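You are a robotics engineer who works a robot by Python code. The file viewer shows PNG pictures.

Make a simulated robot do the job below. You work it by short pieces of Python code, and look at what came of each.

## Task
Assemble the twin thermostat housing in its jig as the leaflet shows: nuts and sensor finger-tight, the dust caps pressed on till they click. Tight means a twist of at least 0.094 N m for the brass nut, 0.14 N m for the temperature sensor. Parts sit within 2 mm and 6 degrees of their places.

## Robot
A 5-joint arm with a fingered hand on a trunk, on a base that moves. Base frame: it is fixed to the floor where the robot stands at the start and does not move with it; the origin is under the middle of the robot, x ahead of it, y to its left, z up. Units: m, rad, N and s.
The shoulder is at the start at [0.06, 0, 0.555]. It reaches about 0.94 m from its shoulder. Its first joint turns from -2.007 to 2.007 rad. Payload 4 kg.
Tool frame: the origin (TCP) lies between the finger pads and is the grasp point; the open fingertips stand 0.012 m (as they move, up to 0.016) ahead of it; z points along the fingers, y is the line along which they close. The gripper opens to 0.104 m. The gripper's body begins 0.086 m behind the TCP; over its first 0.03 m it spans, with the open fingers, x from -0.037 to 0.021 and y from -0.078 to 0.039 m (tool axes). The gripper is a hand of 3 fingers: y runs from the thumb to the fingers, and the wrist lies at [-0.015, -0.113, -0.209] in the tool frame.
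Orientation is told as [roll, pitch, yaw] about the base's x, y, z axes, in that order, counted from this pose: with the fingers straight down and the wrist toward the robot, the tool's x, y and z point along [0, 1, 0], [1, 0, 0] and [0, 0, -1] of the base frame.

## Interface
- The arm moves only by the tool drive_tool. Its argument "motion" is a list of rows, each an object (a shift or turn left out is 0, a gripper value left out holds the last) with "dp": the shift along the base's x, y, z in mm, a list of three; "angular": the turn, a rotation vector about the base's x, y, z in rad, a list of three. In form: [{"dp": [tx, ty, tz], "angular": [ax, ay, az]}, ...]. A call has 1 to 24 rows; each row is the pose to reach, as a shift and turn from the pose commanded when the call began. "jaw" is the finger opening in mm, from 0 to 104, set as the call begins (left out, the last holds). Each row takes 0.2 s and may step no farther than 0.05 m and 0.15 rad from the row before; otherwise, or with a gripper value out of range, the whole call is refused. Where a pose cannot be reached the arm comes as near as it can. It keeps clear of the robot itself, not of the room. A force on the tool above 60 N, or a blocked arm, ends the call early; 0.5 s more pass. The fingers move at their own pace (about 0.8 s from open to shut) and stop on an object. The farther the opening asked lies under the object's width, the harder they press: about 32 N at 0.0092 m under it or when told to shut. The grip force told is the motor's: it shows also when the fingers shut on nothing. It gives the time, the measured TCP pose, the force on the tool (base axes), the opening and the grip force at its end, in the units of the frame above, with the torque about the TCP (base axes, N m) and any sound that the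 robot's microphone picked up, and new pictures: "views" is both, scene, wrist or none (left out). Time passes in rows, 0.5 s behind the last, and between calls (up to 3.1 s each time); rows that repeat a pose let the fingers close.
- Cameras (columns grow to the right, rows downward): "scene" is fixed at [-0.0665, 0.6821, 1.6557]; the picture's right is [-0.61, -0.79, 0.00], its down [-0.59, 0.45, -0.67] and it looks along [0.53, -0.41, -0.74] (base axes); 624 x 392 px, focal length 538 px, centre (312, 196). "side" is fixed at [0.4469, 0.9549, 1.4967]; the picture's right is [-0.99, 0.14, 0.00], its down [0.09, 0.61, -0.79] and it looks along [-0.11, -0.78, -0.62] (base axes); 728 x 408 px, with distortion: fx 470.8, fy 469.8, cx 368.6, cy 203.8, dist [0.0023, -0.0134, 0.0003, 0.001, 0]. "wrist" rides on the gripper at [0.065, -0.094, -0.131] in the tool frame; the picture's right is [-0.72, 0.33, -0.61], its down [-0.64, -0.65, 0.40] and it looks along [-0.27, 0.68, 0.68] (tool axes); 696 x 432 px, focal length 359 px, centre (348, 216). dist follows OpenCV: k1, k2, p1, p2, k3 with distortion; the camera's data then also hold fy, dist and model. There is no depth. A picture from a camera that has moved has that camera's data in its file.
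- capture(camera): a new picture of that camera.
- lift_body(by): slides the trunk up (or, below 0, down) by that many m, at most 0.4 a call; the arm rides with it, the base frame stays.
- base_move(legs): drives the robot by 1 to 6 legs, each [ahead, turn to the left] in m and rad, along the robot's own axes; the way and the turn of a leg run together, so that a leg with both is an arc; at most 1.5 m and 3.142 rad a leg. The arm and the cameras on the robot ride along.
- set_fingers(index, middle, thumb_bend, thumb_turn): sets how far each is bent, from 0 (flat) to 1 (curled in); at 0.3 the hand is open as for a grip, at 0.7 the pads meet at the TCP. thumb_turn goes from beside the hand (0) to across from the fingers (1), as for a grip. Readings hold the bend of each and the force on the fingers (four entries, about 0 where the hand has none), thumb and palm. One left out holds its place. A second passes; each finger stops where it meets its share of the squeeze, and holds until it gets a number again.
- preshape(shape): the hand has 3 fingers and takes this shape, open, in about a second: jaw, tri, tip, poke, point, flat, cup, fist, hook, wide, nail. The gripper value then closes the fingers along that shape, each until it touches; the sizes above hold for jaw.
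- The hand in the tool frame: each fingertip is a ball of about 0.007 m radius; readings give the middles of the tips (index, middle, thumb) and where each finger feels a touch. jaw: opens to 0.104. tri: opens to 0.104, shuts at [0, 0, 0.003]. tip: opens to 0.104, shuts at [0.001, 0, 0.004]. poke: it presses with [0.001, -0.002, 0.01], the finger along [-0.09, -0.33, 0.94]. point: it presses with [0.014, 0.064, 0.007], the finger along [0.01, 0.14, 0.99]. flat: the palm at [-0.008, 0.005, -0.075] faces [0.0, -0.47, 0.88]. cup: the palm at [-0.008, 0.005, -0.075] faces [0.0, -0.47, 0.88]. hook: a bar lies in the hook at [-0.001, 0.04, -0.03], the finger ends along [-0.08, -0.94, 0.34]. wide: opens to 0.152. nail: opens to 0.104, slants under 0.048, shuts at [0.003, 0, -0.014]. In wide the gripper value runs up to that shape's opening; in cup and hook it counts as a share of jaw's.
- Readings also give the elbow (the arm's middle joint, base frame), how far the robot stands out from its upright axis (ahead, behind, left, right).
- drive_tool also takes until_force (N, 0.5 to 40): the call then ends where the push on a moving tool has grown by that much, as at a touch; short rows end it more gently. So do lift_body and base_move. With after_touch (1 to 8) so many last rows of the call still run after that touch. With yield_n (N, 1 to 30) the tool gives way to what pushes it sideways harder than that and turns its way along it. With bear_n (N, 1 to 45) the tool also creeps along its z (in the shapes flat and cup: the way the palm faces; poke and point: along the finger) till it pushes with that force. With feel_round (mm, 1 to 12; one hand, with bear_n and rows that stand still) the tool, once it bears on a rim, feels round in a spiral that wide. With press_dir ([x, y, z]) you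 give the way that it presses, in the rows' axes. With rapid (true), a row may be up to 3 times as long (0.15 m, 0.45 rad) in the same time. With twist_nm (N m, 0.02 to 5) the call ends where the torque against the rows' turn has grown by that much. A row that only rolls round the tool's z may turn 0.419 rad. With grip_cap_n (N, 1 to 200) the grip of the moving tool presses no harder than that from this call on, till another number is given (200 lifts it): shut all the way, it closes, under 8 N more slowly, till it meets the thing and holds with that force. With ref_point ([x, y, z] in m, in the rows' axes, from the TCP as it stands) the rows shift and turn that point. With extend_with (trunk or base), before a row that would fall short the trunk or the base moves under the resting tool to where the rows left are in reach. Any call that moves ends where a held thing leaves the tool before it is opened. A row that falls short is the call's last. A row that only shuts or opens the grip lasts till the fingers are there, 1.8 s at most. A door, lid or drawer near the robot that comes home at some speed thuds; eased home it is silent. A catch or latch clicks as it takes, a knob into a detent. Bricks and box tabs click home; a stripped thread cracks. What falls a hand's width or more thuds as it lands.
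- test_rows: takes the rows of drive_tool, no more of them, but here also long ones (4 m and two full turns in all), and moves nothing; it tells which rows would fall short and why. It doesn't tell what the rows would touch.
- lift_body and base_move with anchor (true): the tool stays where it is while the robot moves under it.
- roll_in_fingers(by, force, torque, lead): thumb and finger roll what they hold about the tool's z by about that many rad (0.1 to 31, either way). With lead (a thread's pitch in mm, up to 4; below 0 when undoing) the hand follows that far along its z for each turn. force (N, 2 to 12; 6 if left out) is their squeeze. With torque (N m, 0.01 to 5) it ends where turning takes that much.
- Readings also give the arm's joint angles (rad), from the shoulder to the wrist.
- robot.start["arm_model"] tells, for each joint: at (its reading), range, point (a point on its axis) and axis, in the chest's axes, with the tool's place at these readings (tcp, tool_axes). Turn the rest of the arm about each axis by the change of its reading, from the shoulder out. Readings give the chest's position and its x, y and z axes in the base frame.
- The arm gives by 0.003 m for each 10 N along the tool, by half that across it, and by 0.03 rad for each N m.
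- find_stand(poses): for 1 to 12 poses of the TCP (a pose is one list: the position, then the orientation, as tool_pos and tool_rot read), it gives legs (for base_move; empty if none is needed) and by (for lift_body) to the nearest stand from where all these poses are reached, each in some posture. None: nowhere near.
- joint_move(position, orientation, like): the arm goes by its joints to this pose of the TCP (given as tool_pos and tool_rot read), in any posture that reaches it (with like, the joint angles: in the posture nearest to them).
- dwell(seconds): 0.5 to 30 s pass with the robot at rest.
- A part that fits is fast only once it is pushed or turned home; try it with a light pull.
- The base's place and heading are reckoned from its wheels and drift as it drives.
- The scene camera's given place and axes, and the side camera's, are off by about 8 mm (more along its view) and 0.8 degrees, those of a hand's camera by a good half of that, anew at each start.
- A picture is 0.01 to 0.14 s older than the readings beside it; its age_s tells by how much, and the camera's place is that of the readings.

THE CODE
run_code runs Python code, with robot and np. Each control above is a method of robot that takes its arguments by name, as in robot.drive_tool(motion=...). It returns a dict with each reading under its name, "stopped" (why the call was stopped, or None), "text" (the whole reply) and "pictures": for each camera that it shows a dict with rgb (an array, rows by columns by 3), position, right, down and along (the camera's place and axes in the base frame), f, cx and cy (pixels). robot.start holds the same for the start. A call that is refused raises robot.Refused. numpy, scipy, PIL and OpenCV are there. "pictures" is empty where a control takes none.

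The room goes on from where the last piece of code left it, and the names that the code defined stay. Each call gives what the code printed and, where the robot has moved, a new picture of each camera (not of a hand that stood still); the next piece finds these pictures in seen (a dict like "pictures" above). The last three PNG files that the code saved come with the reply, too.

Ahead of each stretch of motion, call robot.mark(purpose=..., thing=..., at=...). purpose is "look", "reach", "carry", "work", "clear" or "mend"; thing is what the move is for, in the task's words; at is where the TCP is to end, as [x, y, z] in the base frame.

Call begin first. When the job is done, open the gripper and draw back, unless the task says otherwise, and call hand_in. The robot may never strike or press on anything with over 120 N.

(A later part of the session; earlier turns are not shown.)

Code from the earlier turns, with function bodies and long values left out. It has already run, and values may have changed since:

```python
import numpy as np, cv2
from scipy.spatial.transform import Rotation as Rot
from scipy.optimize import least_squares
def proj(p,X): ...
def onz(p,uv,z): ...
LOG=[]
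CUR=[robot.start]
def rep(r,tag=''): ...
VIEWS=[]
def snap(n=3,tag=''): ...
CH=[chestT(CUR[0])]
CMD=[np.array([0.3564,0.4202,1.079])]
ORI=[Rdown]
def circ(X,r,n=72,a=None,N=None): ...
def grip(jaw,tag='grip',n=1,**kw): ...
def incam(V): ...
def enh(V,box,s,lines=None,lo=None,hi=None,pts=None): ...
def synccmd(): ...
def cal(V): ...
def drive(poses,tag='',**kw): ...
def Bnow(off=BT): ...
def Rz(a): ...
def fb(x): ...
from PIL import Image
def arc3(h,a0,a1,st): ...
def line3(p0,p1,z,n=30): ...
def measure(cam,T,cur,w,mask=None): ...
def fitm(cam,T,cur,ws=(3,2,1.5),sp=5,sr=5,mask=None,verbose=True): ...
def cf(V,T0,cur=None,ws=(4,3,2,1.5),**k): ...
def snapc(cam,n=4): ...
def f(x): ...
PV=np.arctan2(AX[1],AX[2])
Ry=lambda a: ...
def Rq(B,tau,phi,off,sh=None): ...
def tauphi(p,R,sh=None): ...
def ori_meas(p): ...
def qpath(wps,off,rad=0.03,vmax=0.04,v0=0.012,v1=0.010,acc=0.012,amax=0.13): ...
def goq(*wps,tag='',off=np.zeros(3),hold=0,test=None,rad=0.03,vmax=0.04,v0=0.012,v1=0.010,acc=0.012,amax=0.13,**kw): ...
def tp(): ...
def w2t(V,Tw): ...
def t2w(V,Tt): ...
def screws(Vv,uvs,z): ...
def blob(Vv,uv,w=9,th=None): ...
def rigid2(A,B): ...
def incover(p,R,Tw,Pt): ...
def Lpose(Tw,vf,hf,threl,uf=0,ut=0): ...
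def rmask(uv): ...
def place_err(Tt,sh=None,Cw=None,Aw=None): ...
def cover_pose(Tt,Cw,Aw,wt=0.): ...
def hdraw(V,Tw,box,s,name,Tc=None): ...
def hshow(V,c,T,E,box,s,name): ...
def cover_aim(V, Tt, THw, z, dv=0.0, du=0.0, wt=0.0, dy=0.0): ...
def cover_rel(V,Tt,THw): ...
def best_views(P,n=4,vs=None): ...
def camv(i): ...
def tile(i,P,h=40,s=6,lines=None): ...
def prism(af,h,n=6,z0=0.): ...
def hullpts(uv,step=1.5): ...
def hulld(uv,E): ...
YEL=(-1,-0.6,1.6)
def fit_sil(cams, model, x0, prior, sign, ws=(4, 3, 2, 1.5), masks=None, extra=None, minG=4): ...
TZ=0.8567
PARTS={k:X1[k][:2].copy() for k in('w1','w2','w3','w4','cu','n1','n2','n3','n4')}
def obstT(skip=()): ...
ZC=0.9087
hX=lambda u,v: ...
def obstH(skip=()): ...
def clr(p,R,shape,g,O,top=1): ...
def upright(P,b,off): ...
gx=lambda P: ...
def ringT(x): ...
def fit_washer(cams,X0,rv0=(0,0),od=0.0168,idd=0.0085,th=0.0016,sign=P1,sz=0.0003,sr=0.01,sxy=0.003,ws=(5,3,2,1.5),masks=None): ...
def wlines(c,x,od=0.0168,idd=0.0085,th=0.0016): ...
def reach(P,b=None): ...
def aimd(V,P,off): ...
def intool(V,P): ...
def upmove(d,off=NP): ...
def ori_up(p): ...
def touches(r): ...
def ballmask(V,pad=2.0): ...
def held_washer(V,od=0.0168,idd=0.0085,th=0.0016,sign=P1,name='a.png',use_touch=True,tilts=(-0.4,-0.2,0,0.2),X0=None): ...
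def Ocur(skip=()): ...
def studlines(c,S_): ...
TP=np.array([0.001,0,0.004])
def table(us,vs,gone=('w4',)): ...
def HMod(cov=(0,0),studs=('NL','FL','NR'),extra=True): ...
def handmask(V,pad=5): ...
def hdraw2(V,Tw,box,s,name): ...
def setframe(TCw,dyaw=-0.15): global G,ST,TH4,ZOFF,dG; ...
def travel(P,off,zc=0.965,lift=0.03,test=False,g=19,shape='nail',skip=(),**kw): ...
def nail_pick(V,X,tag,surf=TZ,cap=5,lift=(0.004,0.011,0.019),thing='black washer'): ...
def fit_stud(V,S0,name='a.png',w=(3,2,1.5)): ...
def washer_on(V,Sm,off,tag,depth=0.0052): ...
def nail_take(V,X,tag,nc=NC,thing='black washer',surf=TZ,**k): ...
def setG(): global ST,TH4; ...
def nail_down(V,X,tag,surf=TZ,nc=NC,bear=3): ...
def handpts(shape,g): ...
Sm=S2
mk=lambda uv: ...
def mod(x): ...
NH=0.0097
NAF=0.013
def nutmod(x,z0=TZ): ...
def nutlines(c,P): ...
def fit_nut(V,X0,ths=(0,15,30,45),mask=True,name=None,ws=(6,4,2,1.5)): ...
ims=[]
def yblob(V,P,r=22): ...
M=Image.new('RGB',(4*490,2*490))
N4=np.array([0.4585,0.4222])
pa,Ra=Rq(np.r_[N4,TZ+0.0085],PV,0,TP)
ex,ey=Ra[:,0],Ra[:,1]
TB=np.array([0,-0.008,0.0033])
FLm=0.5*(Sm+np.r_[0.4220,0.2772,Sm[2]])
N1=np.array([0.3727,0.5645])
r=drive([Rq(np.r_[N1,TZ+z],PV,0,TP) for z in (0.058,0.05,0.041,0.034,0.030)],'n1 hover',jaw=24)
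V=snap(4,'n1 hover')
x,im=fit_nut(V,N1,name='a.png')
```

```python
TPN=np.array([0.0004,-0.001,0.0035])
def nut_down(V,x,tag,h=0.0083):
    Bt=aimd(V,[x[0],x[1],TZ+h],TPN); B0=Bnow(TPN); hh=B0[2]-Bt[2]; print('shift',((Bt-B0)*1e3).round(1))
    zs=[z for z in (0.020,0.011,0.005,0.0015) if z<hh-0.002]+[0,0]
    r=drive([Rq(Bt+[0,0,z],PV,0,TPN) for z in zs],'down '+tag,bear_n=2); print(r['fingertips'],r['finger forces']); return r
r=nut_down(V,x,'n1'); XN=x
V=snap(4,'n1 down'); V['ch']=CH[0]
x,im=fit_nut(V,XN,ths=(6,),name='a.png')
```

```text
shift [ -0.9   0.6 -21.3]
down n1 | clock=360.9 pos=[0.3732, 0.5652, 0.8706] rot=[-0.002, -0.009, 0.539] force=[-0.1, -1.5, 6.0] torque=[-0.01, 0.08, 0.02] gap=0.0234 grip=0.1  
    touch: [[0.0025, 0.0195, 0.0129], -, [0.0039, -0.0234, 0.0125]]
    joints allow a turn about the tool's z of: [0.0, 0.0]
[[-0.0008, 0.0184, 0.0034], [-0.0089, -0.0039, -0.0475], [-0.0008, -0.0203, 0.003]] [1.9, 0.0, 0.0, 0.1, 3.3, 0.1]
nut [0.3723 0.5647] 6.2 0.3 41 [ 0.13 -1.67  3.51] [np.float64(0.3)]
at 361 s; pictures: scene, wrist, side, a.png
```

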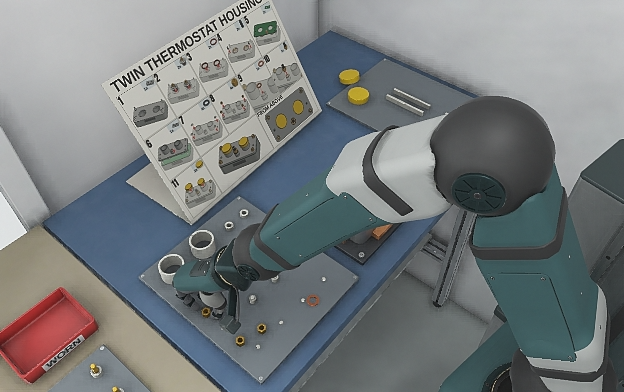

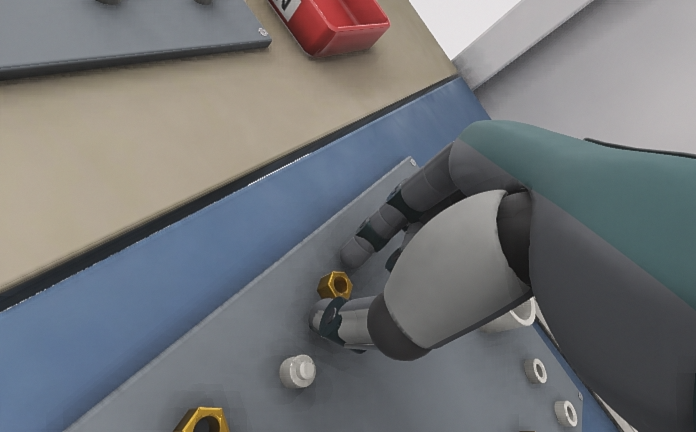

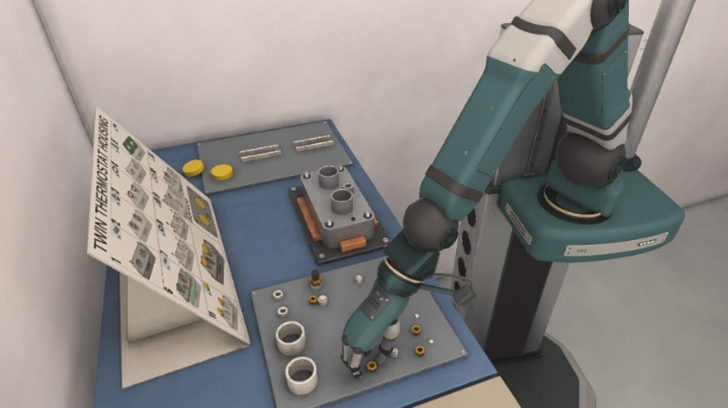

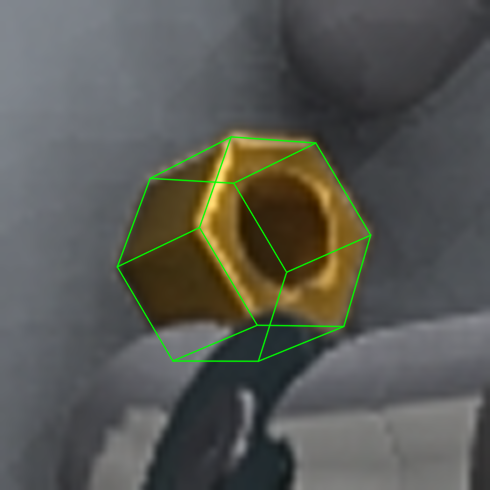

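```python
r=grip(0,'pinch n1',n=4,grip_cap_n=6,bear_n=3)
robot.mark(purpose='carry',thing='brass nut',at=[float(v) for v in Rq(FLm+[0,0,0.008],PV,0,TPN)[0]])
r=drive([upmove([0,0,z],TPN) for z in (0.002,0.005,0.009,0.009)],'lift n1'); print(r['fingertips'],r['finger forces'])
V=snap(4,'n1 up'); V['ch']=CH[0]
Image.fromarray(enh(V,(295,235,385,325),11,lo=10,hi=200)).save('a.png')
```

```text
pinch n1 | clock=362.2 pos=[0.3733, 0.5637, 0.8704] rot=[-0.002, -0.001, 0.543] force=[-1.4, -1.0, 3.2] torque=[-0.04, 0.05, 0.05] gap=0.0097 grip=6.2  
    mean force: [0.34, 0.2, 3.28]
    touch: [[0.0023, 0.0067, 0.0044], -, [0.0008, -0.0114, 0.0063]]
    joints allow a turn about the tool's z of: [0.0, 0.0]
   tips [[0.0017, 0.0101, 0.0036], [-0.0091, -0.0025, -0.0502], [-0.0006, -0.014, 0.0032]] ff [5.5, 0.0, 0.1, 0.0, 7.3, 0.0]
lift n1 | clock=363.4 pos=[0.3725, 0.5651, 0.8779] rot=[-0.002, -0.001, 0.543] force=[-0.3, 0.3, -0.4] torque=[-0.01, 0.01, 0.02] gap=0.0097 grip=5.8  
    touch: [[0.0012, 0.0064, 0.0038], -, [-0.0009, -0.0076, 0.003]]
    joints allow a turn about the tool's z of: [0.0, 0.0]
[[0.0018, 0.0117, 0.0041], [-0.0082, -0.0021, -0.0584], [-0.0006, -0.014, 0.0032]] [5.0, 0.1, 0.1, 0.0, 4.9, 0.0]
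at 363 s; pictures: scene, wrist, side, a.png
```

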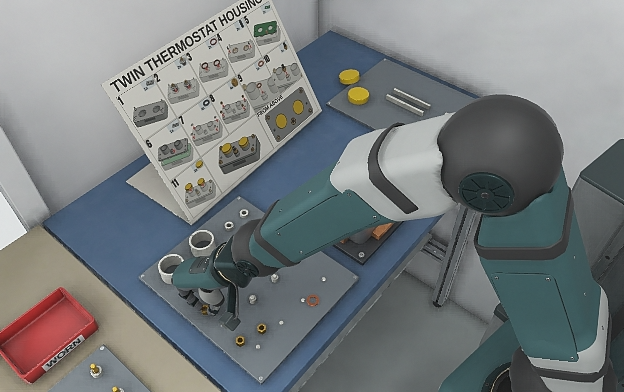

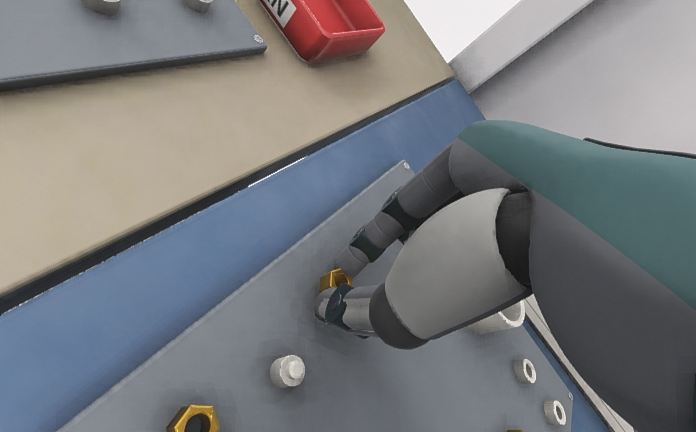

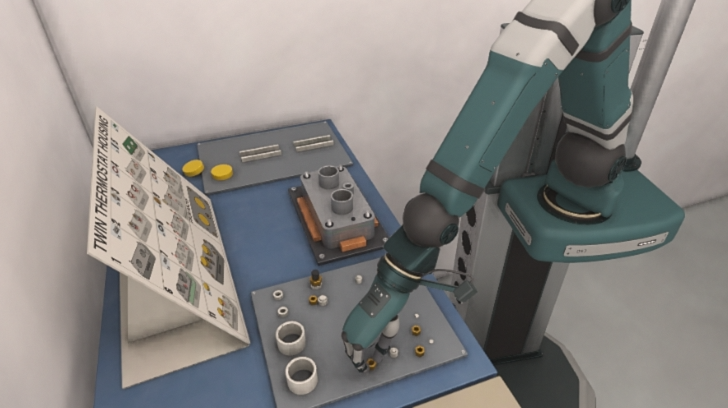

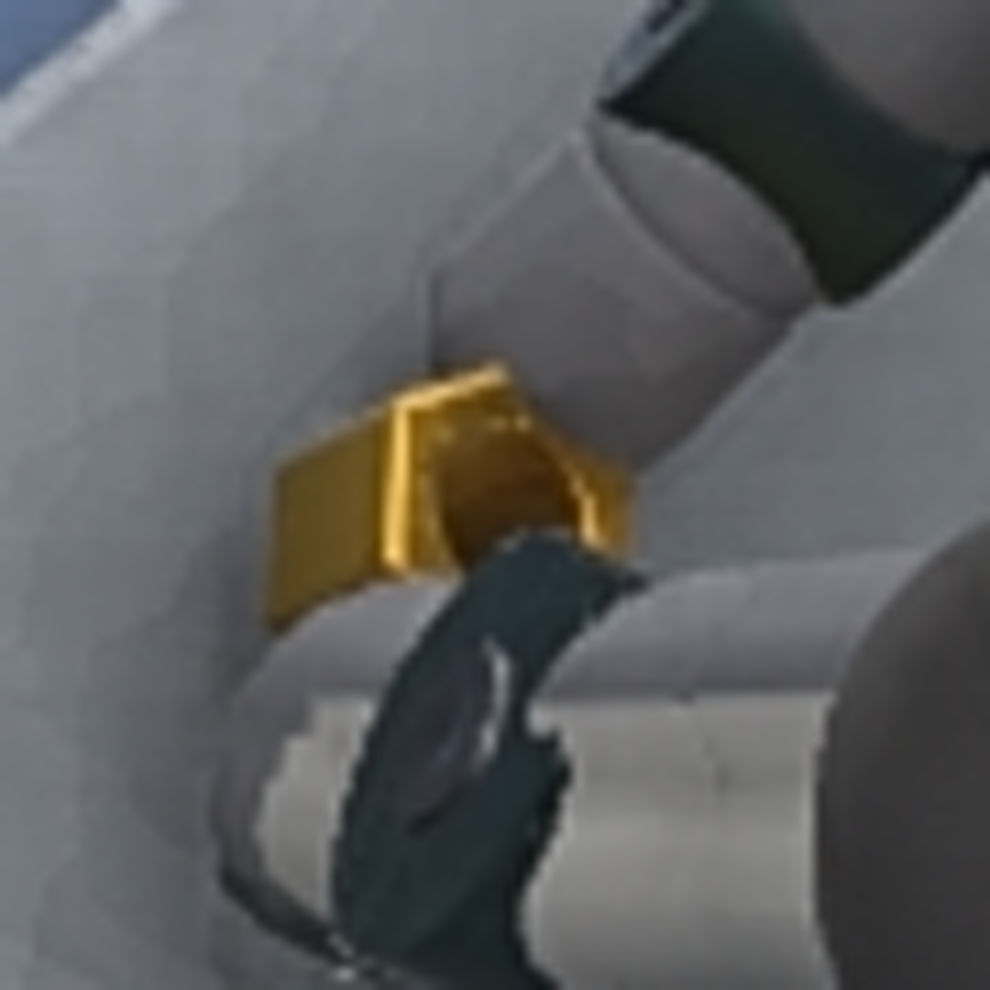

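```python
def hnut(x):  # tool frame: top centre x[:3], tilts x[3:5], spin x[5]
    R=Rot.from_rotvec([x[3],x[4],0]).as_matrix()@Rz(x[5]); return x[:3]+prism(NAF,NH)@R.T,R
c=incam(V); x0=np.array([0.0005,-0.001,0.003,0,0,np.pi/2]); P,R=hnut(x0); print(((proj(c,P)-[295,235]+0.5)*11).round())
pts={}
obs=np.array([[398,405],[500,368],[392,568],[277,470],[268,632]])/11+[295,235]-0.5
idx=[np.argmin(np.linalg.norm(proj(c,P)[(0 if k<3 else 6):(6 if k<3 else 12)]-o,axis=1))+(0 if k<3 else 6) for k,o in enumerate(obs)]; print(idx)
pr=np.array([0.002,0.001,0.0006,0.3,0.3,0.3])
so=least_squares(lambda x:np.r_[((proj(c,hnut(x)[0][idx])-obs)/0.4).ravel(),(x-x0)/pr],x0,x_scale=pr); x=so.x; print((x[:3]*1e3).round(2),np.degrees(x[3:]).round(1),so.fun.round(1))
P,R=hnut(x); Image.fromarray(enh(V,(310,255,365,305),18,lo=10,hi=200,lines=nutlines(c,P)+[proj(c,x[:3]+circ(np.zeros(3),0.0041)@R.T)])).save('a.png'); print('bottom',(x[:3]+R[:,2]*NH)*1e3)
```

```text
[[627. 473.]
 [641. 637.]
 [530. 707.]
 [402. 603.]
 [393. 432.]
 [507. 372.]
 [497. 533.]
 [508. 693.]
 [397. 761.]
 [272. 662.]
 [266. 497.]
 [380. 437.]]
[np.int64(4), np.int64(5), np.int64(3), np.int64(10), np.int64(9)]
[ 0.81 -0.14  3.38] [ 0.9 -1.1 95.5] [-0.9 -0.1  3.2 -1.7 -0.   0.3 -1.6  1.  -0.7  0.5  0.2  0.9  0.6  0.  -0.1  0.3]
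bottom [ 0.621  -0.2886 13.0722]
at 363 s; pictures: a.png
```

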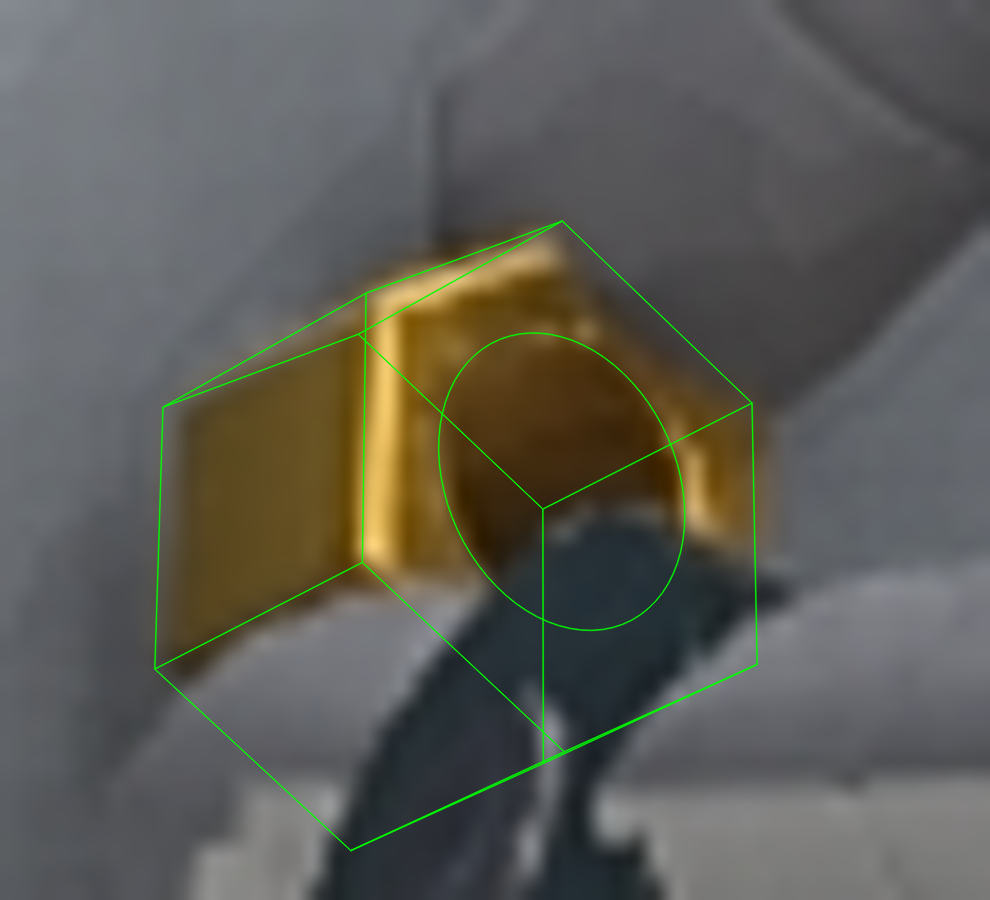

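```python
def held_nut(V,x0=None,name='a.png',pz=0.0005):
    c=incam(V); x0=np.array([0.0005,-0.0003,0.0033,0,0,np.radians(92)]) if x0 is None else x0; ft=np.array(V['r']['fingertips']); ui=proj(c,ft[0])[0]
    f=V['f32']; yel=((f[...,0]+0.6*f[...,1])/1.6-f[...,2]>22)
    mk=lambda uv:(uv[:,1]<286.5+np.maximum(0,327-uv[:,0])*0.6)&(np.linalg.norm(uv-ui,axis=1)>15.5)
    x,mad,E=fit_sil([c],lambda x:hnut(x)[0],x0,[0.0015,0.0008,pz,0.08,0.15,0.3],YEL,ws=(3,2,1.5,1.5),masks=[mk])
    P,R=hnut(x); b=x[:3]+R[:,2]*NH; print('held nut',(x[:3]*1e3).round(2),np.degrees(x[3:]).round(1),round(mad,2),len(E[0]),'bottom',(b*1e3).round(2))
    Image.fromarray(enh(V,(310,255,365,305),16,lo=10,hi=200,lines=nutlines(c,P)+[proj(c,x[:3]+circ(np.zeros(3),0.0041)@R.T)])).save(name); return x,b
xh,NB=held_nut(V)
r=travel(FLm+[0,0,0.017],NB,zc=0.955,g=10,shape='tip',skip=('n1','FL'),tag='n1 carry',vmax=0.042,v0=0.010,v1=0.007)
print(r['fingertips'],r['finger forces'])
V=snap(4,'n1 over FL'); V['ch']=CH[0]
xh,NB=held_nut(V,xh); c=cal(V); print(intool(V,FLm))
def stud_show(V,S_,name='b.png'):
    c=cal(V); uv=proj(c,S_-[0,0,0.005])[0].astype(int)
    Image.fromarray(enh(V,(uv[0]-28,uv[1]-28,uv[0]+28,uv[1]+28),16,lo=20,hi=200,lines=studlines(c,S_)[:2]+wlines(c,np.r_[S_[:2],ZC+0.001,0,0],0.0168,0.0085,0.002))).save(name)
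stud_show(V,FLm)
```

```text
held nut [-0.02  0.27  3.53] [  6.8   1.8 101.7] 0.19 25 bottom [ 0.29 -0.87 13.15]
12 clear [(23.9, 'ttip', 'neckL', 11), (26.7, 'ttip', 'pE', 0), (32.5, 'ttip', 'neckL', 10)]
n1 carry | clock=366.2 pos=[0.4235, 0.2772, 0.951] rot=[-0.002, -0.002, -0.062] force=[0.8, 0.3, 0.3] torque=[0.02, -0.01, 0.0] gap=0.0093 grip=5.7  
    touch: [[0.0013, 0.0059, 0.0048], -, [-0.0004, -0.0077, 0.003]]
    joints allow a turn about the tool's z of: [0.0, 0.0]
[[0.0018, 0.0117, 0.0041], [-0.0085, -0.0012, -0.0586], [0.0004, -0.013, 0.003]] [5.1, 0.0, 0.1, 0.0, 5.1, 0.0]
held nut [-0.03  0.62  3.52] [  8.5   4.9 102.5] 0.05 26 bottom [ 0.8  -0.82 13.08]
[ 0.64 -2.19 29.96]
at 366 s; pictures: scene, wrist, side, a.png, b.png
```

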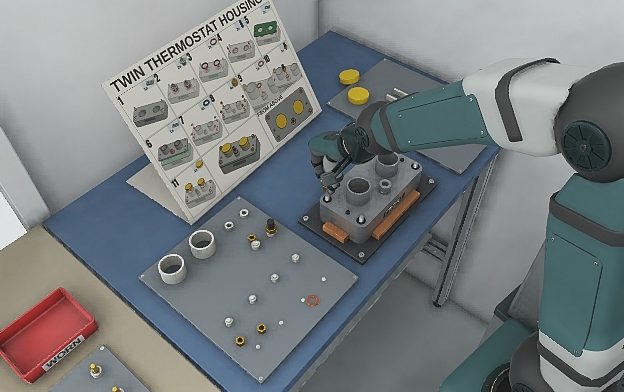

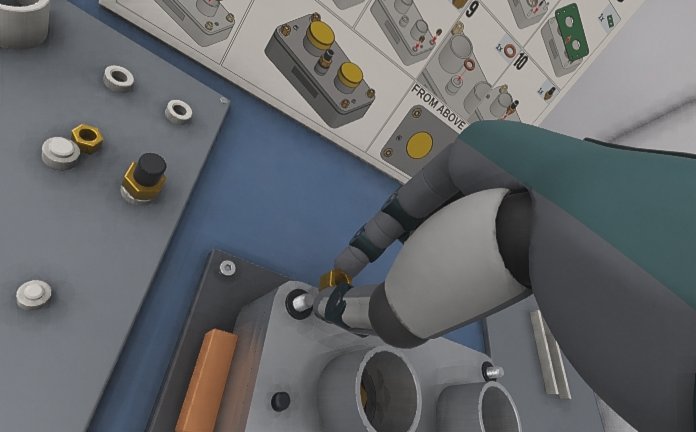

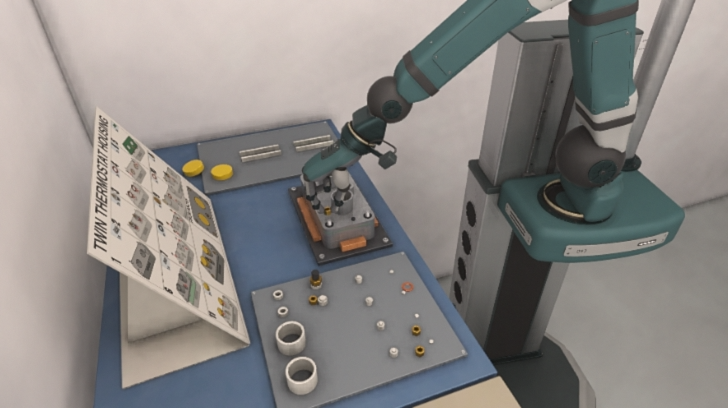

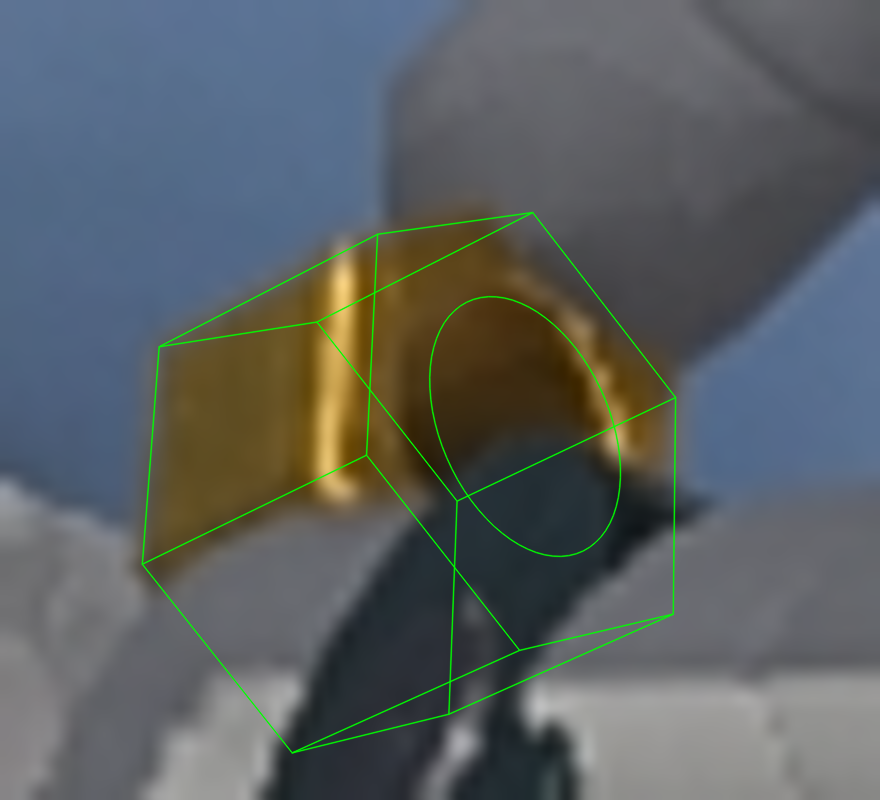

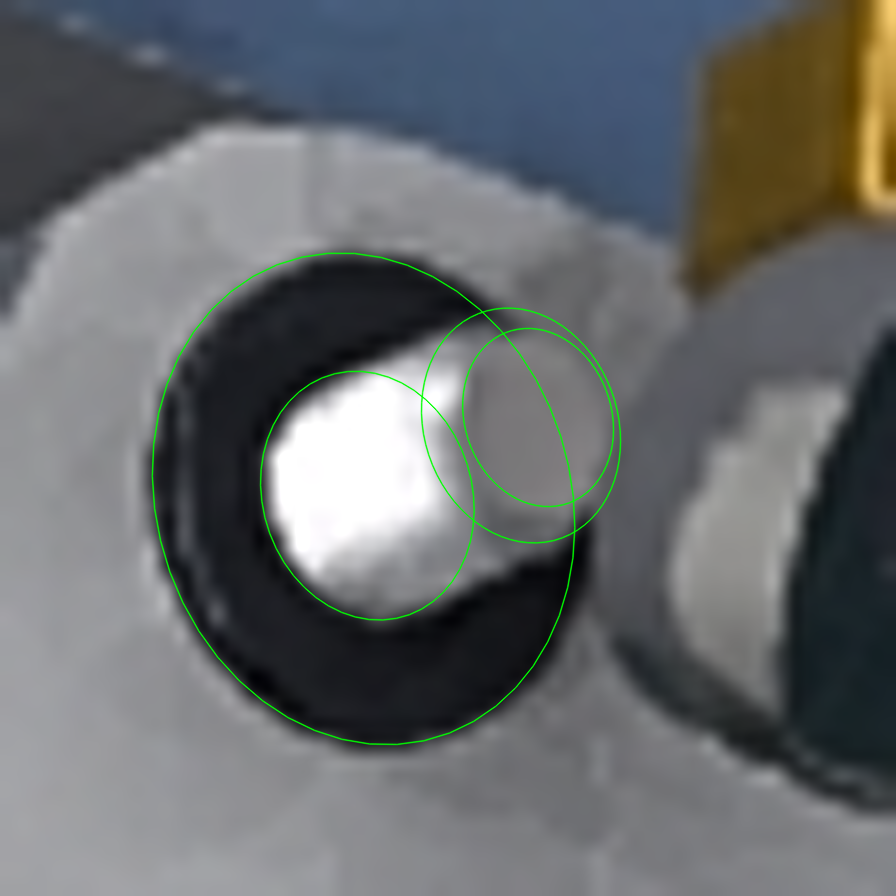

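```python
def held_pts(V,obs,idx,x0=None,name='a.png',s=16,o=(310,255)):
    c=incam(V); x0=np.array([0.0005,-0.0003,0.0033,0,0,np.radians(94)]) if x0 is None else x0; obs=np.array(obs)/s+o
    pr=np.array([0.002,0.001,0.0005,0.2,0.2,0.3])
    so=least_squares(lambda x:np.r_[((proj(c,hnut(x)[0][idx])-obs)/0.5).ravel(),(x-x0)/pr],x0,x_scale=pr); x=so.x
    P,R=hnut(x); b=x[:3]+R[:,2]*NH; print((x[:3]*1e3).round(2),np.degrees(x[3:]).round(1),so.fun.round(1),'bottom',(b*1e3).round(2))
    Image.fromarray(enh(V,(310,255,365,305),16,lo=10,hi=200,lines=nutlines(c,P)+[proj(c,x[:3]+circ(np.zeros(3),0.0041)@R.T)])).save(name); return x,b
xh,NB=held_pts(V,[[335,243],[495,205],[322,492],[155,340],[140,578],[678,395]],[4,5,3,10,9,0])
```

```text
[ 0.7  -0.26  3.39] [ 1.   0.2 99.7] [ 0.4  1.1  2.6  0.1 -0.4 -0.7 -0.5  1.2 -1.4  0.  -0.6 -1.8  0.1  0.   0.2  0.1  0.   0.3] bottom [ 0.74 -0.43 13.09]
at 366 s; pictures: a.png
```

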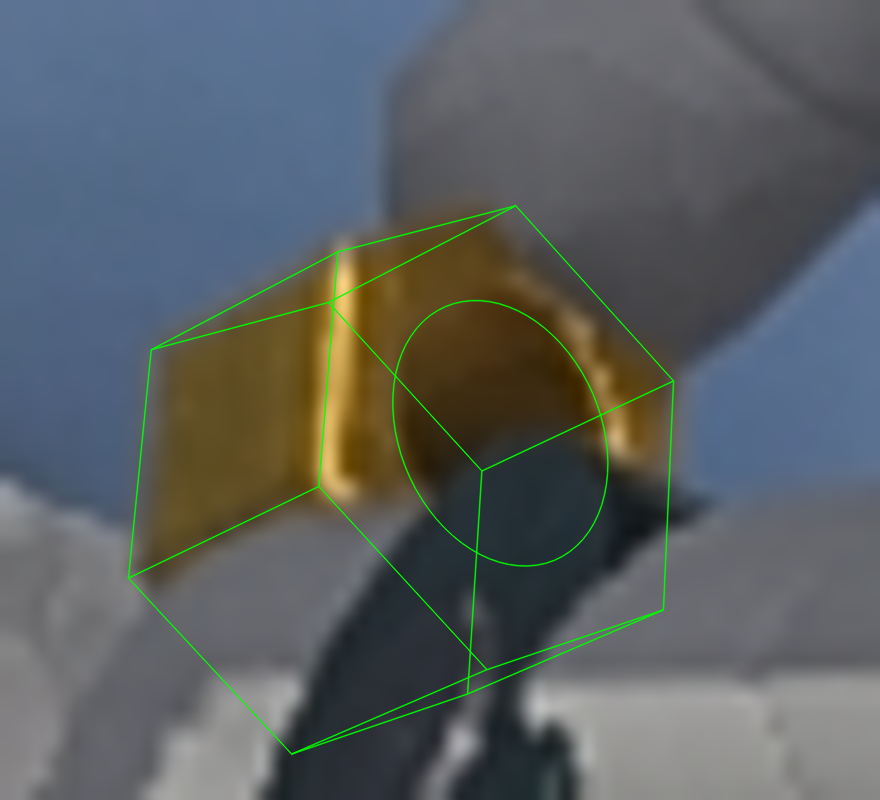

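```python
NB=np.array([0.0006,-0.0004,0.0131])
def nut_on(V,Sm,NB,tag,deep=0.005):
    Bt=aimd(V,Sm,NB); print('shift',((Bt-Bnow(NB))*1e3).round(2))
    r=drive([Rq(Bt+[0,0,z],PV,0,NB) for z in (0.011,0.005,0.002,0.0005,-0.001,-0.0025,-0.004,-deep)],tag+' on stud',until_force=3); print(r['fingertips'],r['finger forces'])
    V=snap(4,tag+' on'); V['ch']=CH[0]; print('stud top in tool',intool(V,Sm)); return V
V=nut_on(V,FLm,NB,'n1'); c=cal(V)
Image.fromarray(enh(V,(295,255,365,320),14,lo=10,hi=200,lines=studlines(c,FLm)[:2]+wlines(c,np.r_[FLm[:2],ZC+0.001,0,0],0.0168,0.0085,0.002))).save('a.png')
```

```text
shift [ -1.74   0.13 -16.86]
n1 on stud | clock=368.3 pos=[0.4206, 0.2782, 0.928] rot=[0.0, -0.003, -0.061] force=[-0.3, -0.8, 0.3] torque=[0.02, -0.01, 0.0] gap=0.0089 grip=6.3  
    touch: [[0.0009, 0.0062, 0.0044], -, [-0.0006, -0.007, 0.0031]]
    joints allow a turn about the tool's z of: [0.0, 0.0]
[[0.0018, 0.0117, 0.0041], [-0.0085, -0.0012, -0.0586], [0.0007, -0.0123, 0.0028]] [5.0, 0.1, 0.0, 0.0, 5.2, 0.0]
stud top in tool [-0.23 -0.17  7.16]
at 368 s; pictures: scene, wrist, side, a.png
```

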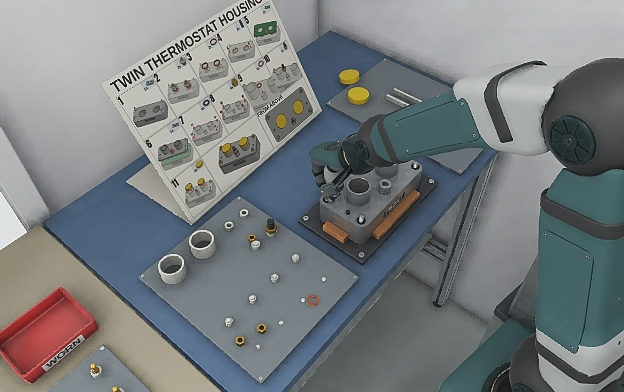

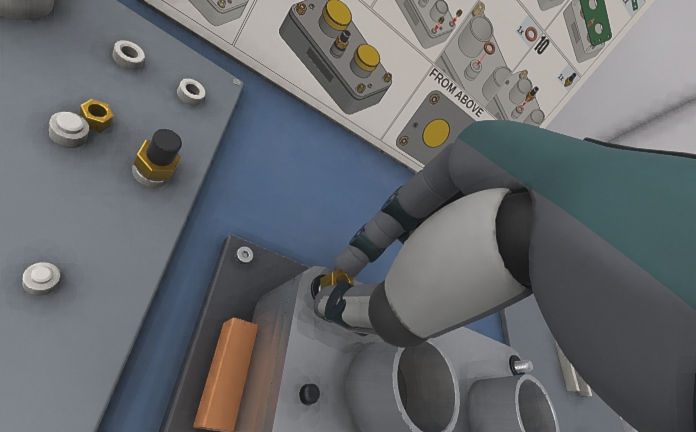

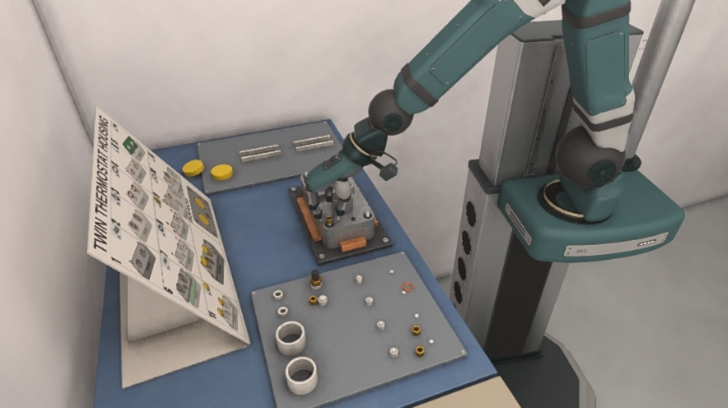

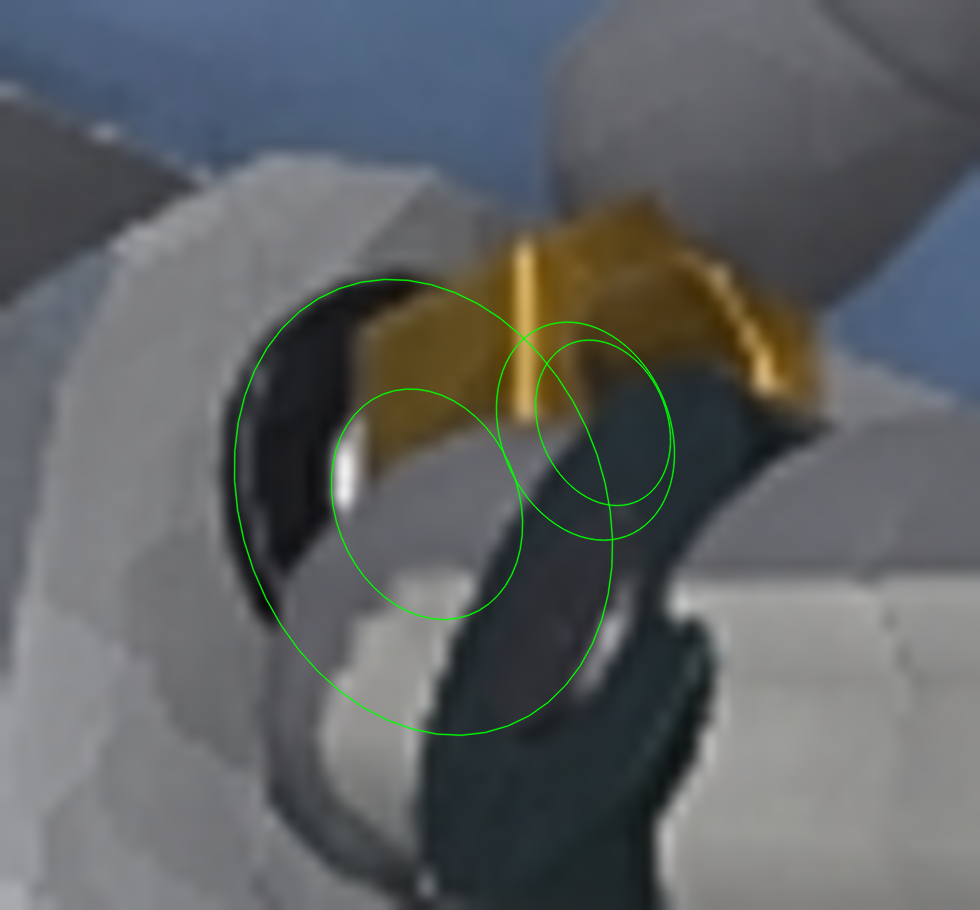

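```python
B0=Bnow(NB)
r=drive([Rq(B0+[0,0,-z],PV,0,NB) for z in (0.0008,0.0016,0.0024,0.0032,0.004,0.0048,0.0056)],'n1 deeper',until_force=2.5); print(r['fingertips'],r['finger forces'])
V=snap(4,'n1 deeper'); V['ch']=CH[0]; c=cal(V); print('stud top in tool',intool(V,FLm))
Image.fromarray(enh(V,(295,255,365,320),14,lo=10,hi=200,lines=studlines(c,FLm)[:2]+wlines(c,np.r_[FLm[:2],ZC+0.001,0,0],0.0168,0.0085,0.002))).save('a.png')
```

```text
n1 deeper | clock=369.9 pos=[0.4206, 0.2781, 0.9276] rot=[0.0, -0.005, -0.061] force=[-0.4, -0.2, 2.2] torque=[-0.01, -0.01, 0.01] gap=0.009 grip=6.7 STOP: stopped in row 5: the force on the tool changed by as much as was asked; the commanded pose now lies on the row's line, as far along as the tool got
    touch: [[0.0015, 0.0062, 0.0038], -, [-0.0003, -0.0071, 0.0031]]
    joints allow a turn about the tool's z of: [0.0, 0.0]
    stopped in row 5: the force on the tool changed by as much as was asked; the commanded pose now lies on the row's line, as far along as the tool got
[[0.0018, 0.0117, 0.0041], [-0.0085, -0.0012, -0.0586], [0.0007, -0.0123, 0.0028]] [5.3, 0.0, 0.0, 0.0, 5.4, 0.0]
stud top in tool [-0.17 -0.28  6.59]
at 370 s; pictures: scene, wrist, side, a.png
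```

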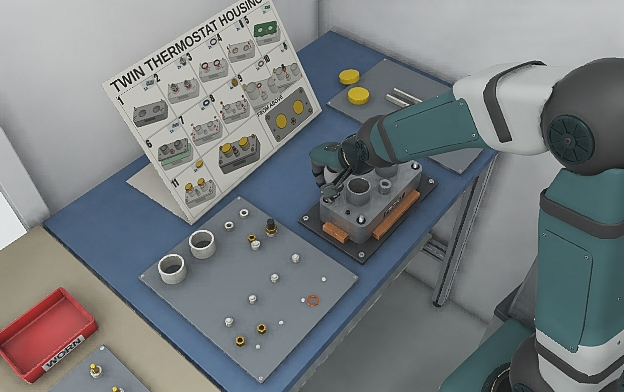

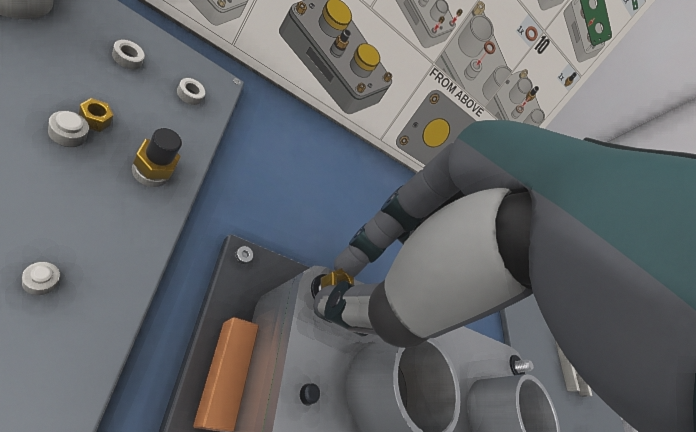

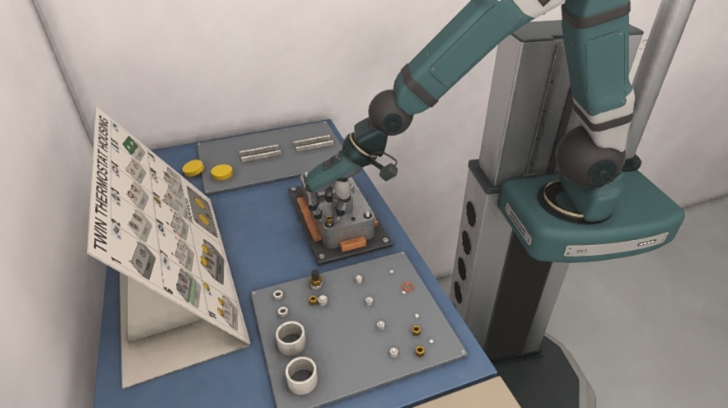

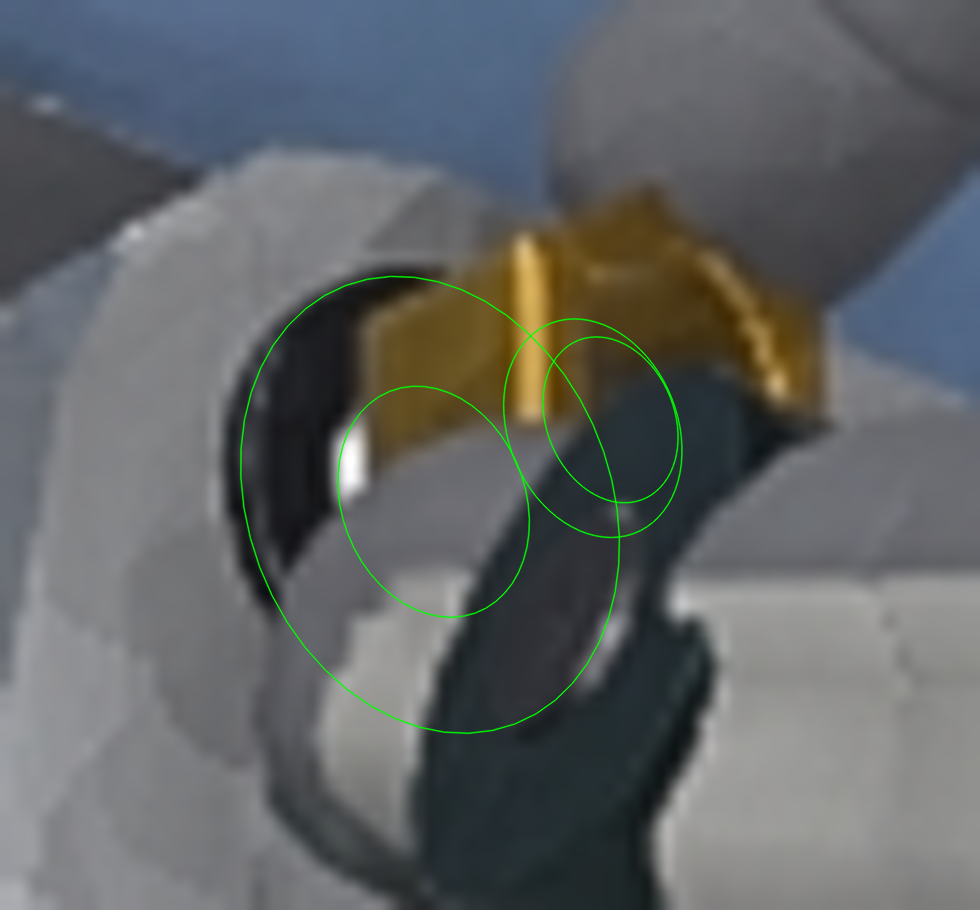

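```python
robot.mark(purpose='work',thing='brass nut',at=[float(v) for v in np.array(CUR[0]['tool_pos'])-[0,0,0.006]])
r=rep(robot.roll_in_fingers(by=3.2,force=6,torque=0.11,lead=1.25),'roll'); print(r['fingertips'],r['finger forces'],[k for k in r])
V=snap(4,'n1 rolled'); V['ch']=CH[0]; c=cal(V); print('stud top in tool',intool(V,FLm))
Image.fromarray(enh(V,(295,255,365,320),14,lo=10,hi=200,lines=studlines(c,FLm)[:2]+wlines(c,np.r_[FLm[:2],ZC+0.001,0,0],0.0168,0.0085,0.002))).save('a.png')
```

```text
roll | clock=380.7 pos=[0.4206, 0.2783, 0.9273] rot=[0.0, -0.005, -0.061] force=[-0.8, -0.5, -0.6] torque=[0.01, 0.0, 0.02] gap=0.0171 grip=0.0  
    fingers rolled: 3.194
    strokes: 5
[[0.0041, 0.0144, 0.0039], [-0.0079, -0.0012, -0.0517], [-0.0028, -0.016, 0.0032]] [0.1, 0.0, 0.0, 0.0, 0.0, 0.0] ['stopped', 'text', 'clock', 'tool_pos', 'tool_rot', 'contact_force', 'ft_torque', 'finger_gap', 'grasp_force', 'shape', 'bend', 'finger forces', 'fingertips', 'joint angles', 'elbow', 'trunk travel left (down, up)', 'robot x, y, heading', 'stands out', 'chest position', 'chest axes', 'fingers rolled', 'strokes', 'pictures']
stud top in tool [-0.02 -0.31  6.43]
at 381 s; pictures: scene, wrist, side, a.png
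```

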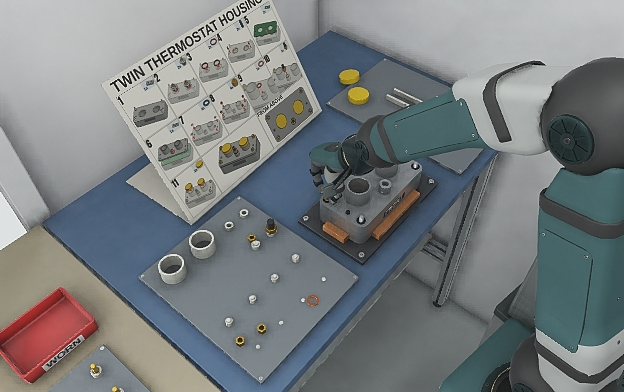

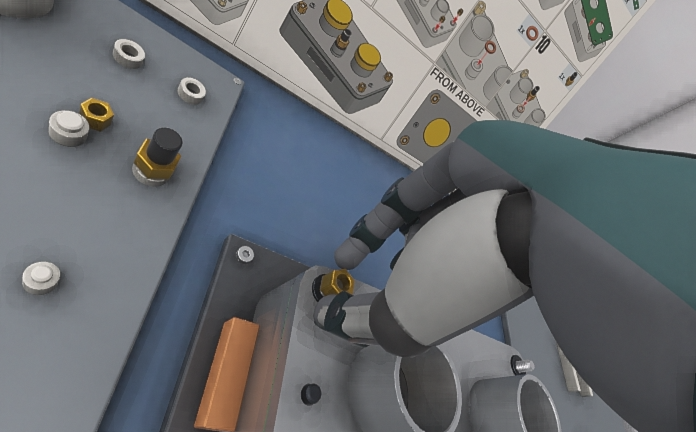

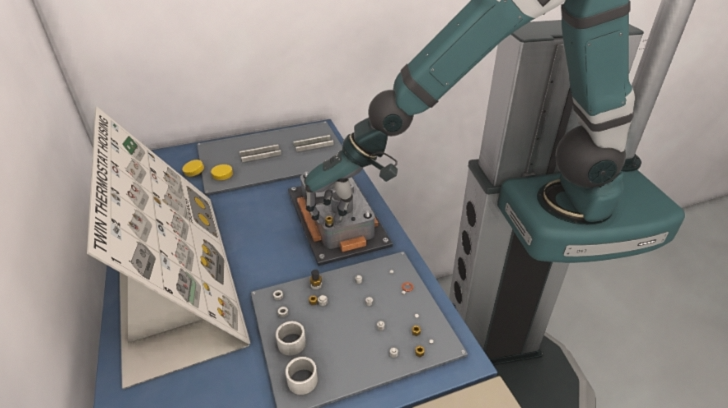

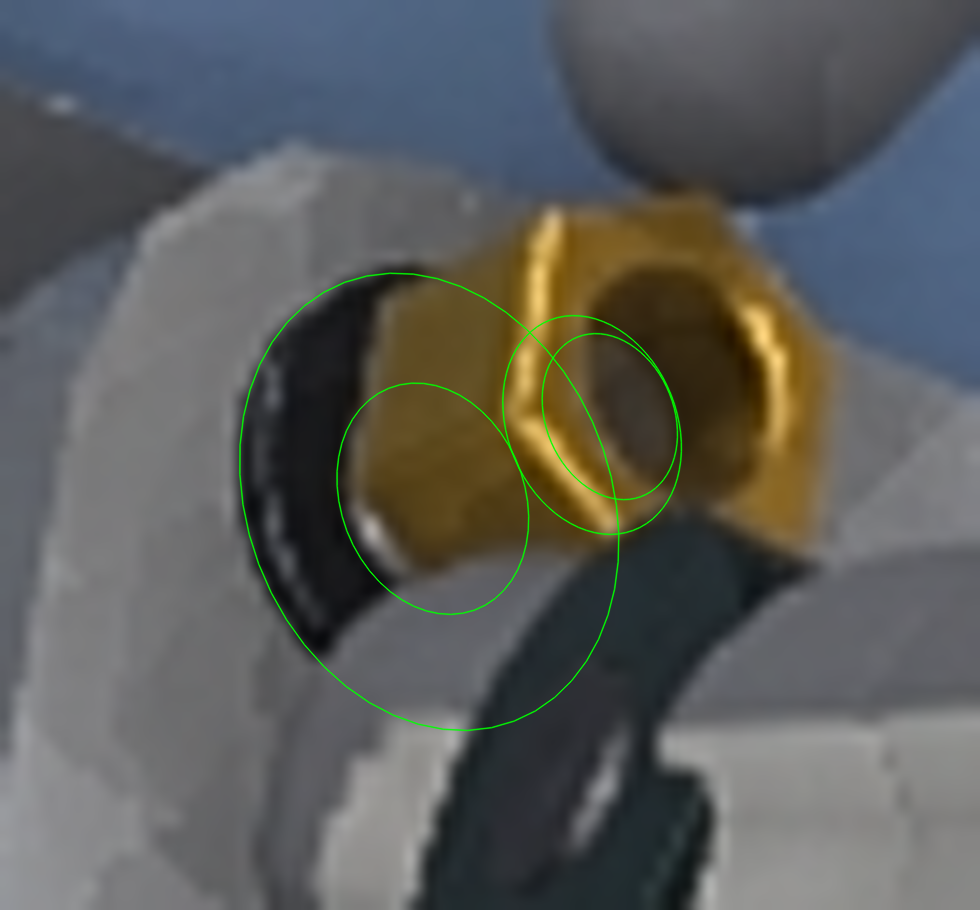

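```python
def nut_on_stud(V,S_,h0,ths=(0,15,30,45),name='a.png'):
    c=cal(V); hm=handmask(V,2); ft=np.array(V['r']['fingertips']); ci=incam(V); ui=proj(ci,ft[0])[0]
    f=V['f32']; m0=lambda uv:hm(uv)&(np.linalg.norm(uv-ui,axis=1)>15)
    out=[]
    for t in ths:
        mod=lambda x:np.r_[x[:2],ZC+x[3]]+prism(NAF,NH)@Rz(x[2]).T
        x,mad,E=fit_sil([c],mod,[S_[0],S_[1],np.radians(t),h0],[0.0002,0.0002,0.4,0.003],YEL,ws=(4,3,2,1.5),masks=[m0],extra=lambda x:[(np.r_[x[:2],ZC+x[3]+NH],np.eye(3),0.0041,(1,0.7,0))]); out.append((mad,x,len(E[0])))
    mad,x,n=min(out,key=lambda a:a[0]); print('nut bottom over cover',round(x[3]*1e3,2),'spin',(np.degrees(x[2])%60).round(1),'dxy',((x[:2]-S_[:2])*1e3).round(2),round(mad,2),n,'top in tool',intool(V,np.r_[x[:2],ZC+x[3]+NH]),[(round(o[0],2),round(o[1][3]*1e3,1)) for o in out])
    uv=proj(c,np.r_[S_[:2],ZC+0.007])[0].astype(int)
    Image.fromarray(enh(V,(uv[0]-30,uv[1]-30,uv[0]+30,uv[1]+30),15,lo=10,hi=200,lines=nutlines(c,mod(x))+[proj(c,circ(np.r_[x[:2],ZC+x[3]+NH],0.0041))]+wlines(c,np.r_[S_[:2],ZC+0.001,0,0],0.0168,0.0085,0.002)[:1])).save(name); return x
x=nut_on_stud(V,FLm,0.006)
```

```text
nut bottom over cover 6.94 spin 44.3 dxy [ 0.05 -0.06] 0.21 22 top in tool [-0.08 -0.24  2.39] [(np.float64(0.21), np.float64(6.9)), (np.float64(0.22), np.float64(6.9)), (np.float64(0.23), np.float64(6.9)), (np.float64(0.22), np.float64(6.9))]
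at 381 s; pictures: a.png
```

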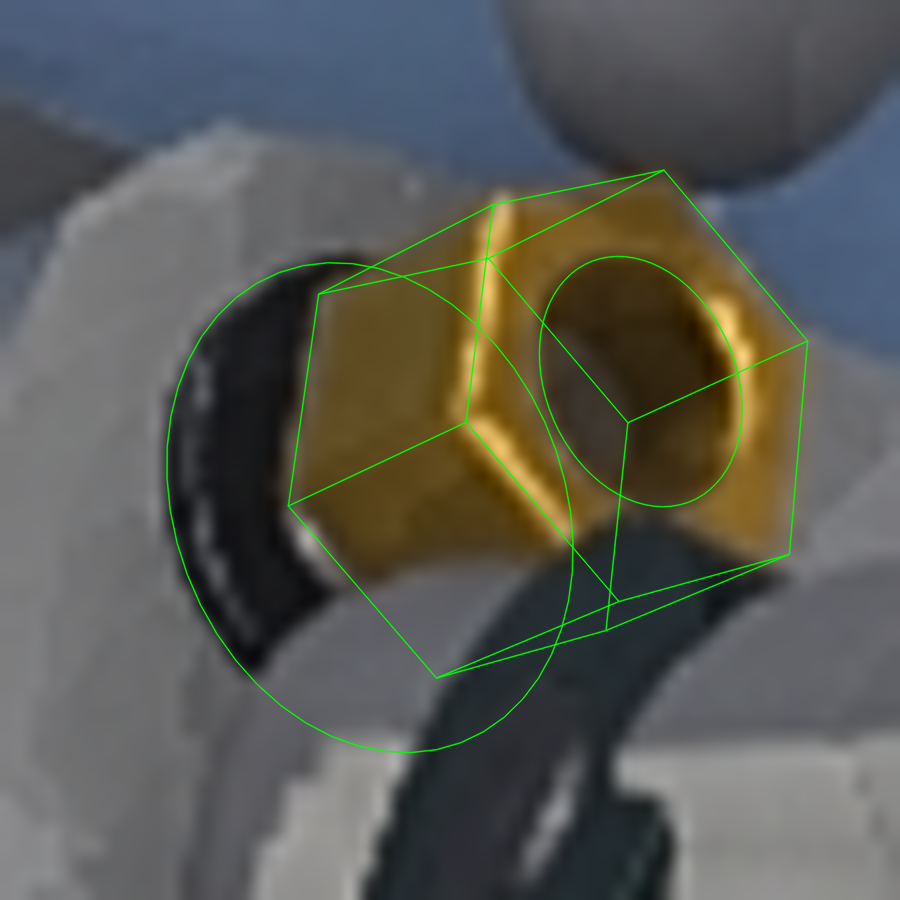

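```python
def roll(by,force=6,torque=0.11,lead=1.25,tag='roll'):
    r=rep(robot.roll_in_fingers(by=by,force=force,torque=torque,lead=lead),tag); print(r['fingertips'],r['finger forces'])
    CMD[0]=np.array(r['tool_pos']); CMD[1]=ORI[0](CMD[0]); CMD[0]=synccmd(); CMD[1]=ORI[0](CMD[0]); return r
r=roll(9.4,lead=1.8)
V=snap(4,'n1 rolled'); V['ch']=CH[0]; print('stud top in tool',intool(V,FLm)); x=nut_on_stud(V,FLm,0.005)
```

```text
roll | clock=408.9 pos=[0.4217, 0.2784, 0.9246] rot=[0.0, -0.005, -0.061] force=[0.2, 0.1, -0.4] torque=[0.02, 0.01, 0.0] gap=0.0174 grip=0.0  
    mean force: [-0.1, -0.05, 0.31]
    fingers rolled: 9.407
    strokes: 13
[[0.0059, 0.0154, 0.0044], [-0.0088, -0.0029, -0.0498], [-0.006, -0.0149, 0.0023]] [0.0, 0.1, 0.0, 0.0, 0.1, 0.0]
stud top in tool [-0.39 -0.62  3.1 ]
nut bottom over cover 4.3 spin 44.3 dxy [0.21 0.13] 0.21 21 top in tool [-0.25 -0.41  1.71] [(np.float64(0.22), np.float64(4.1)), (np.float64(0.26), np.float64(4.2)), (np.float64(0.21), np.float64(4.3)), (np.float64(0.24), np.float64(4.2))]
at 409 s; pictures: scene, wrist, side, a.png
```

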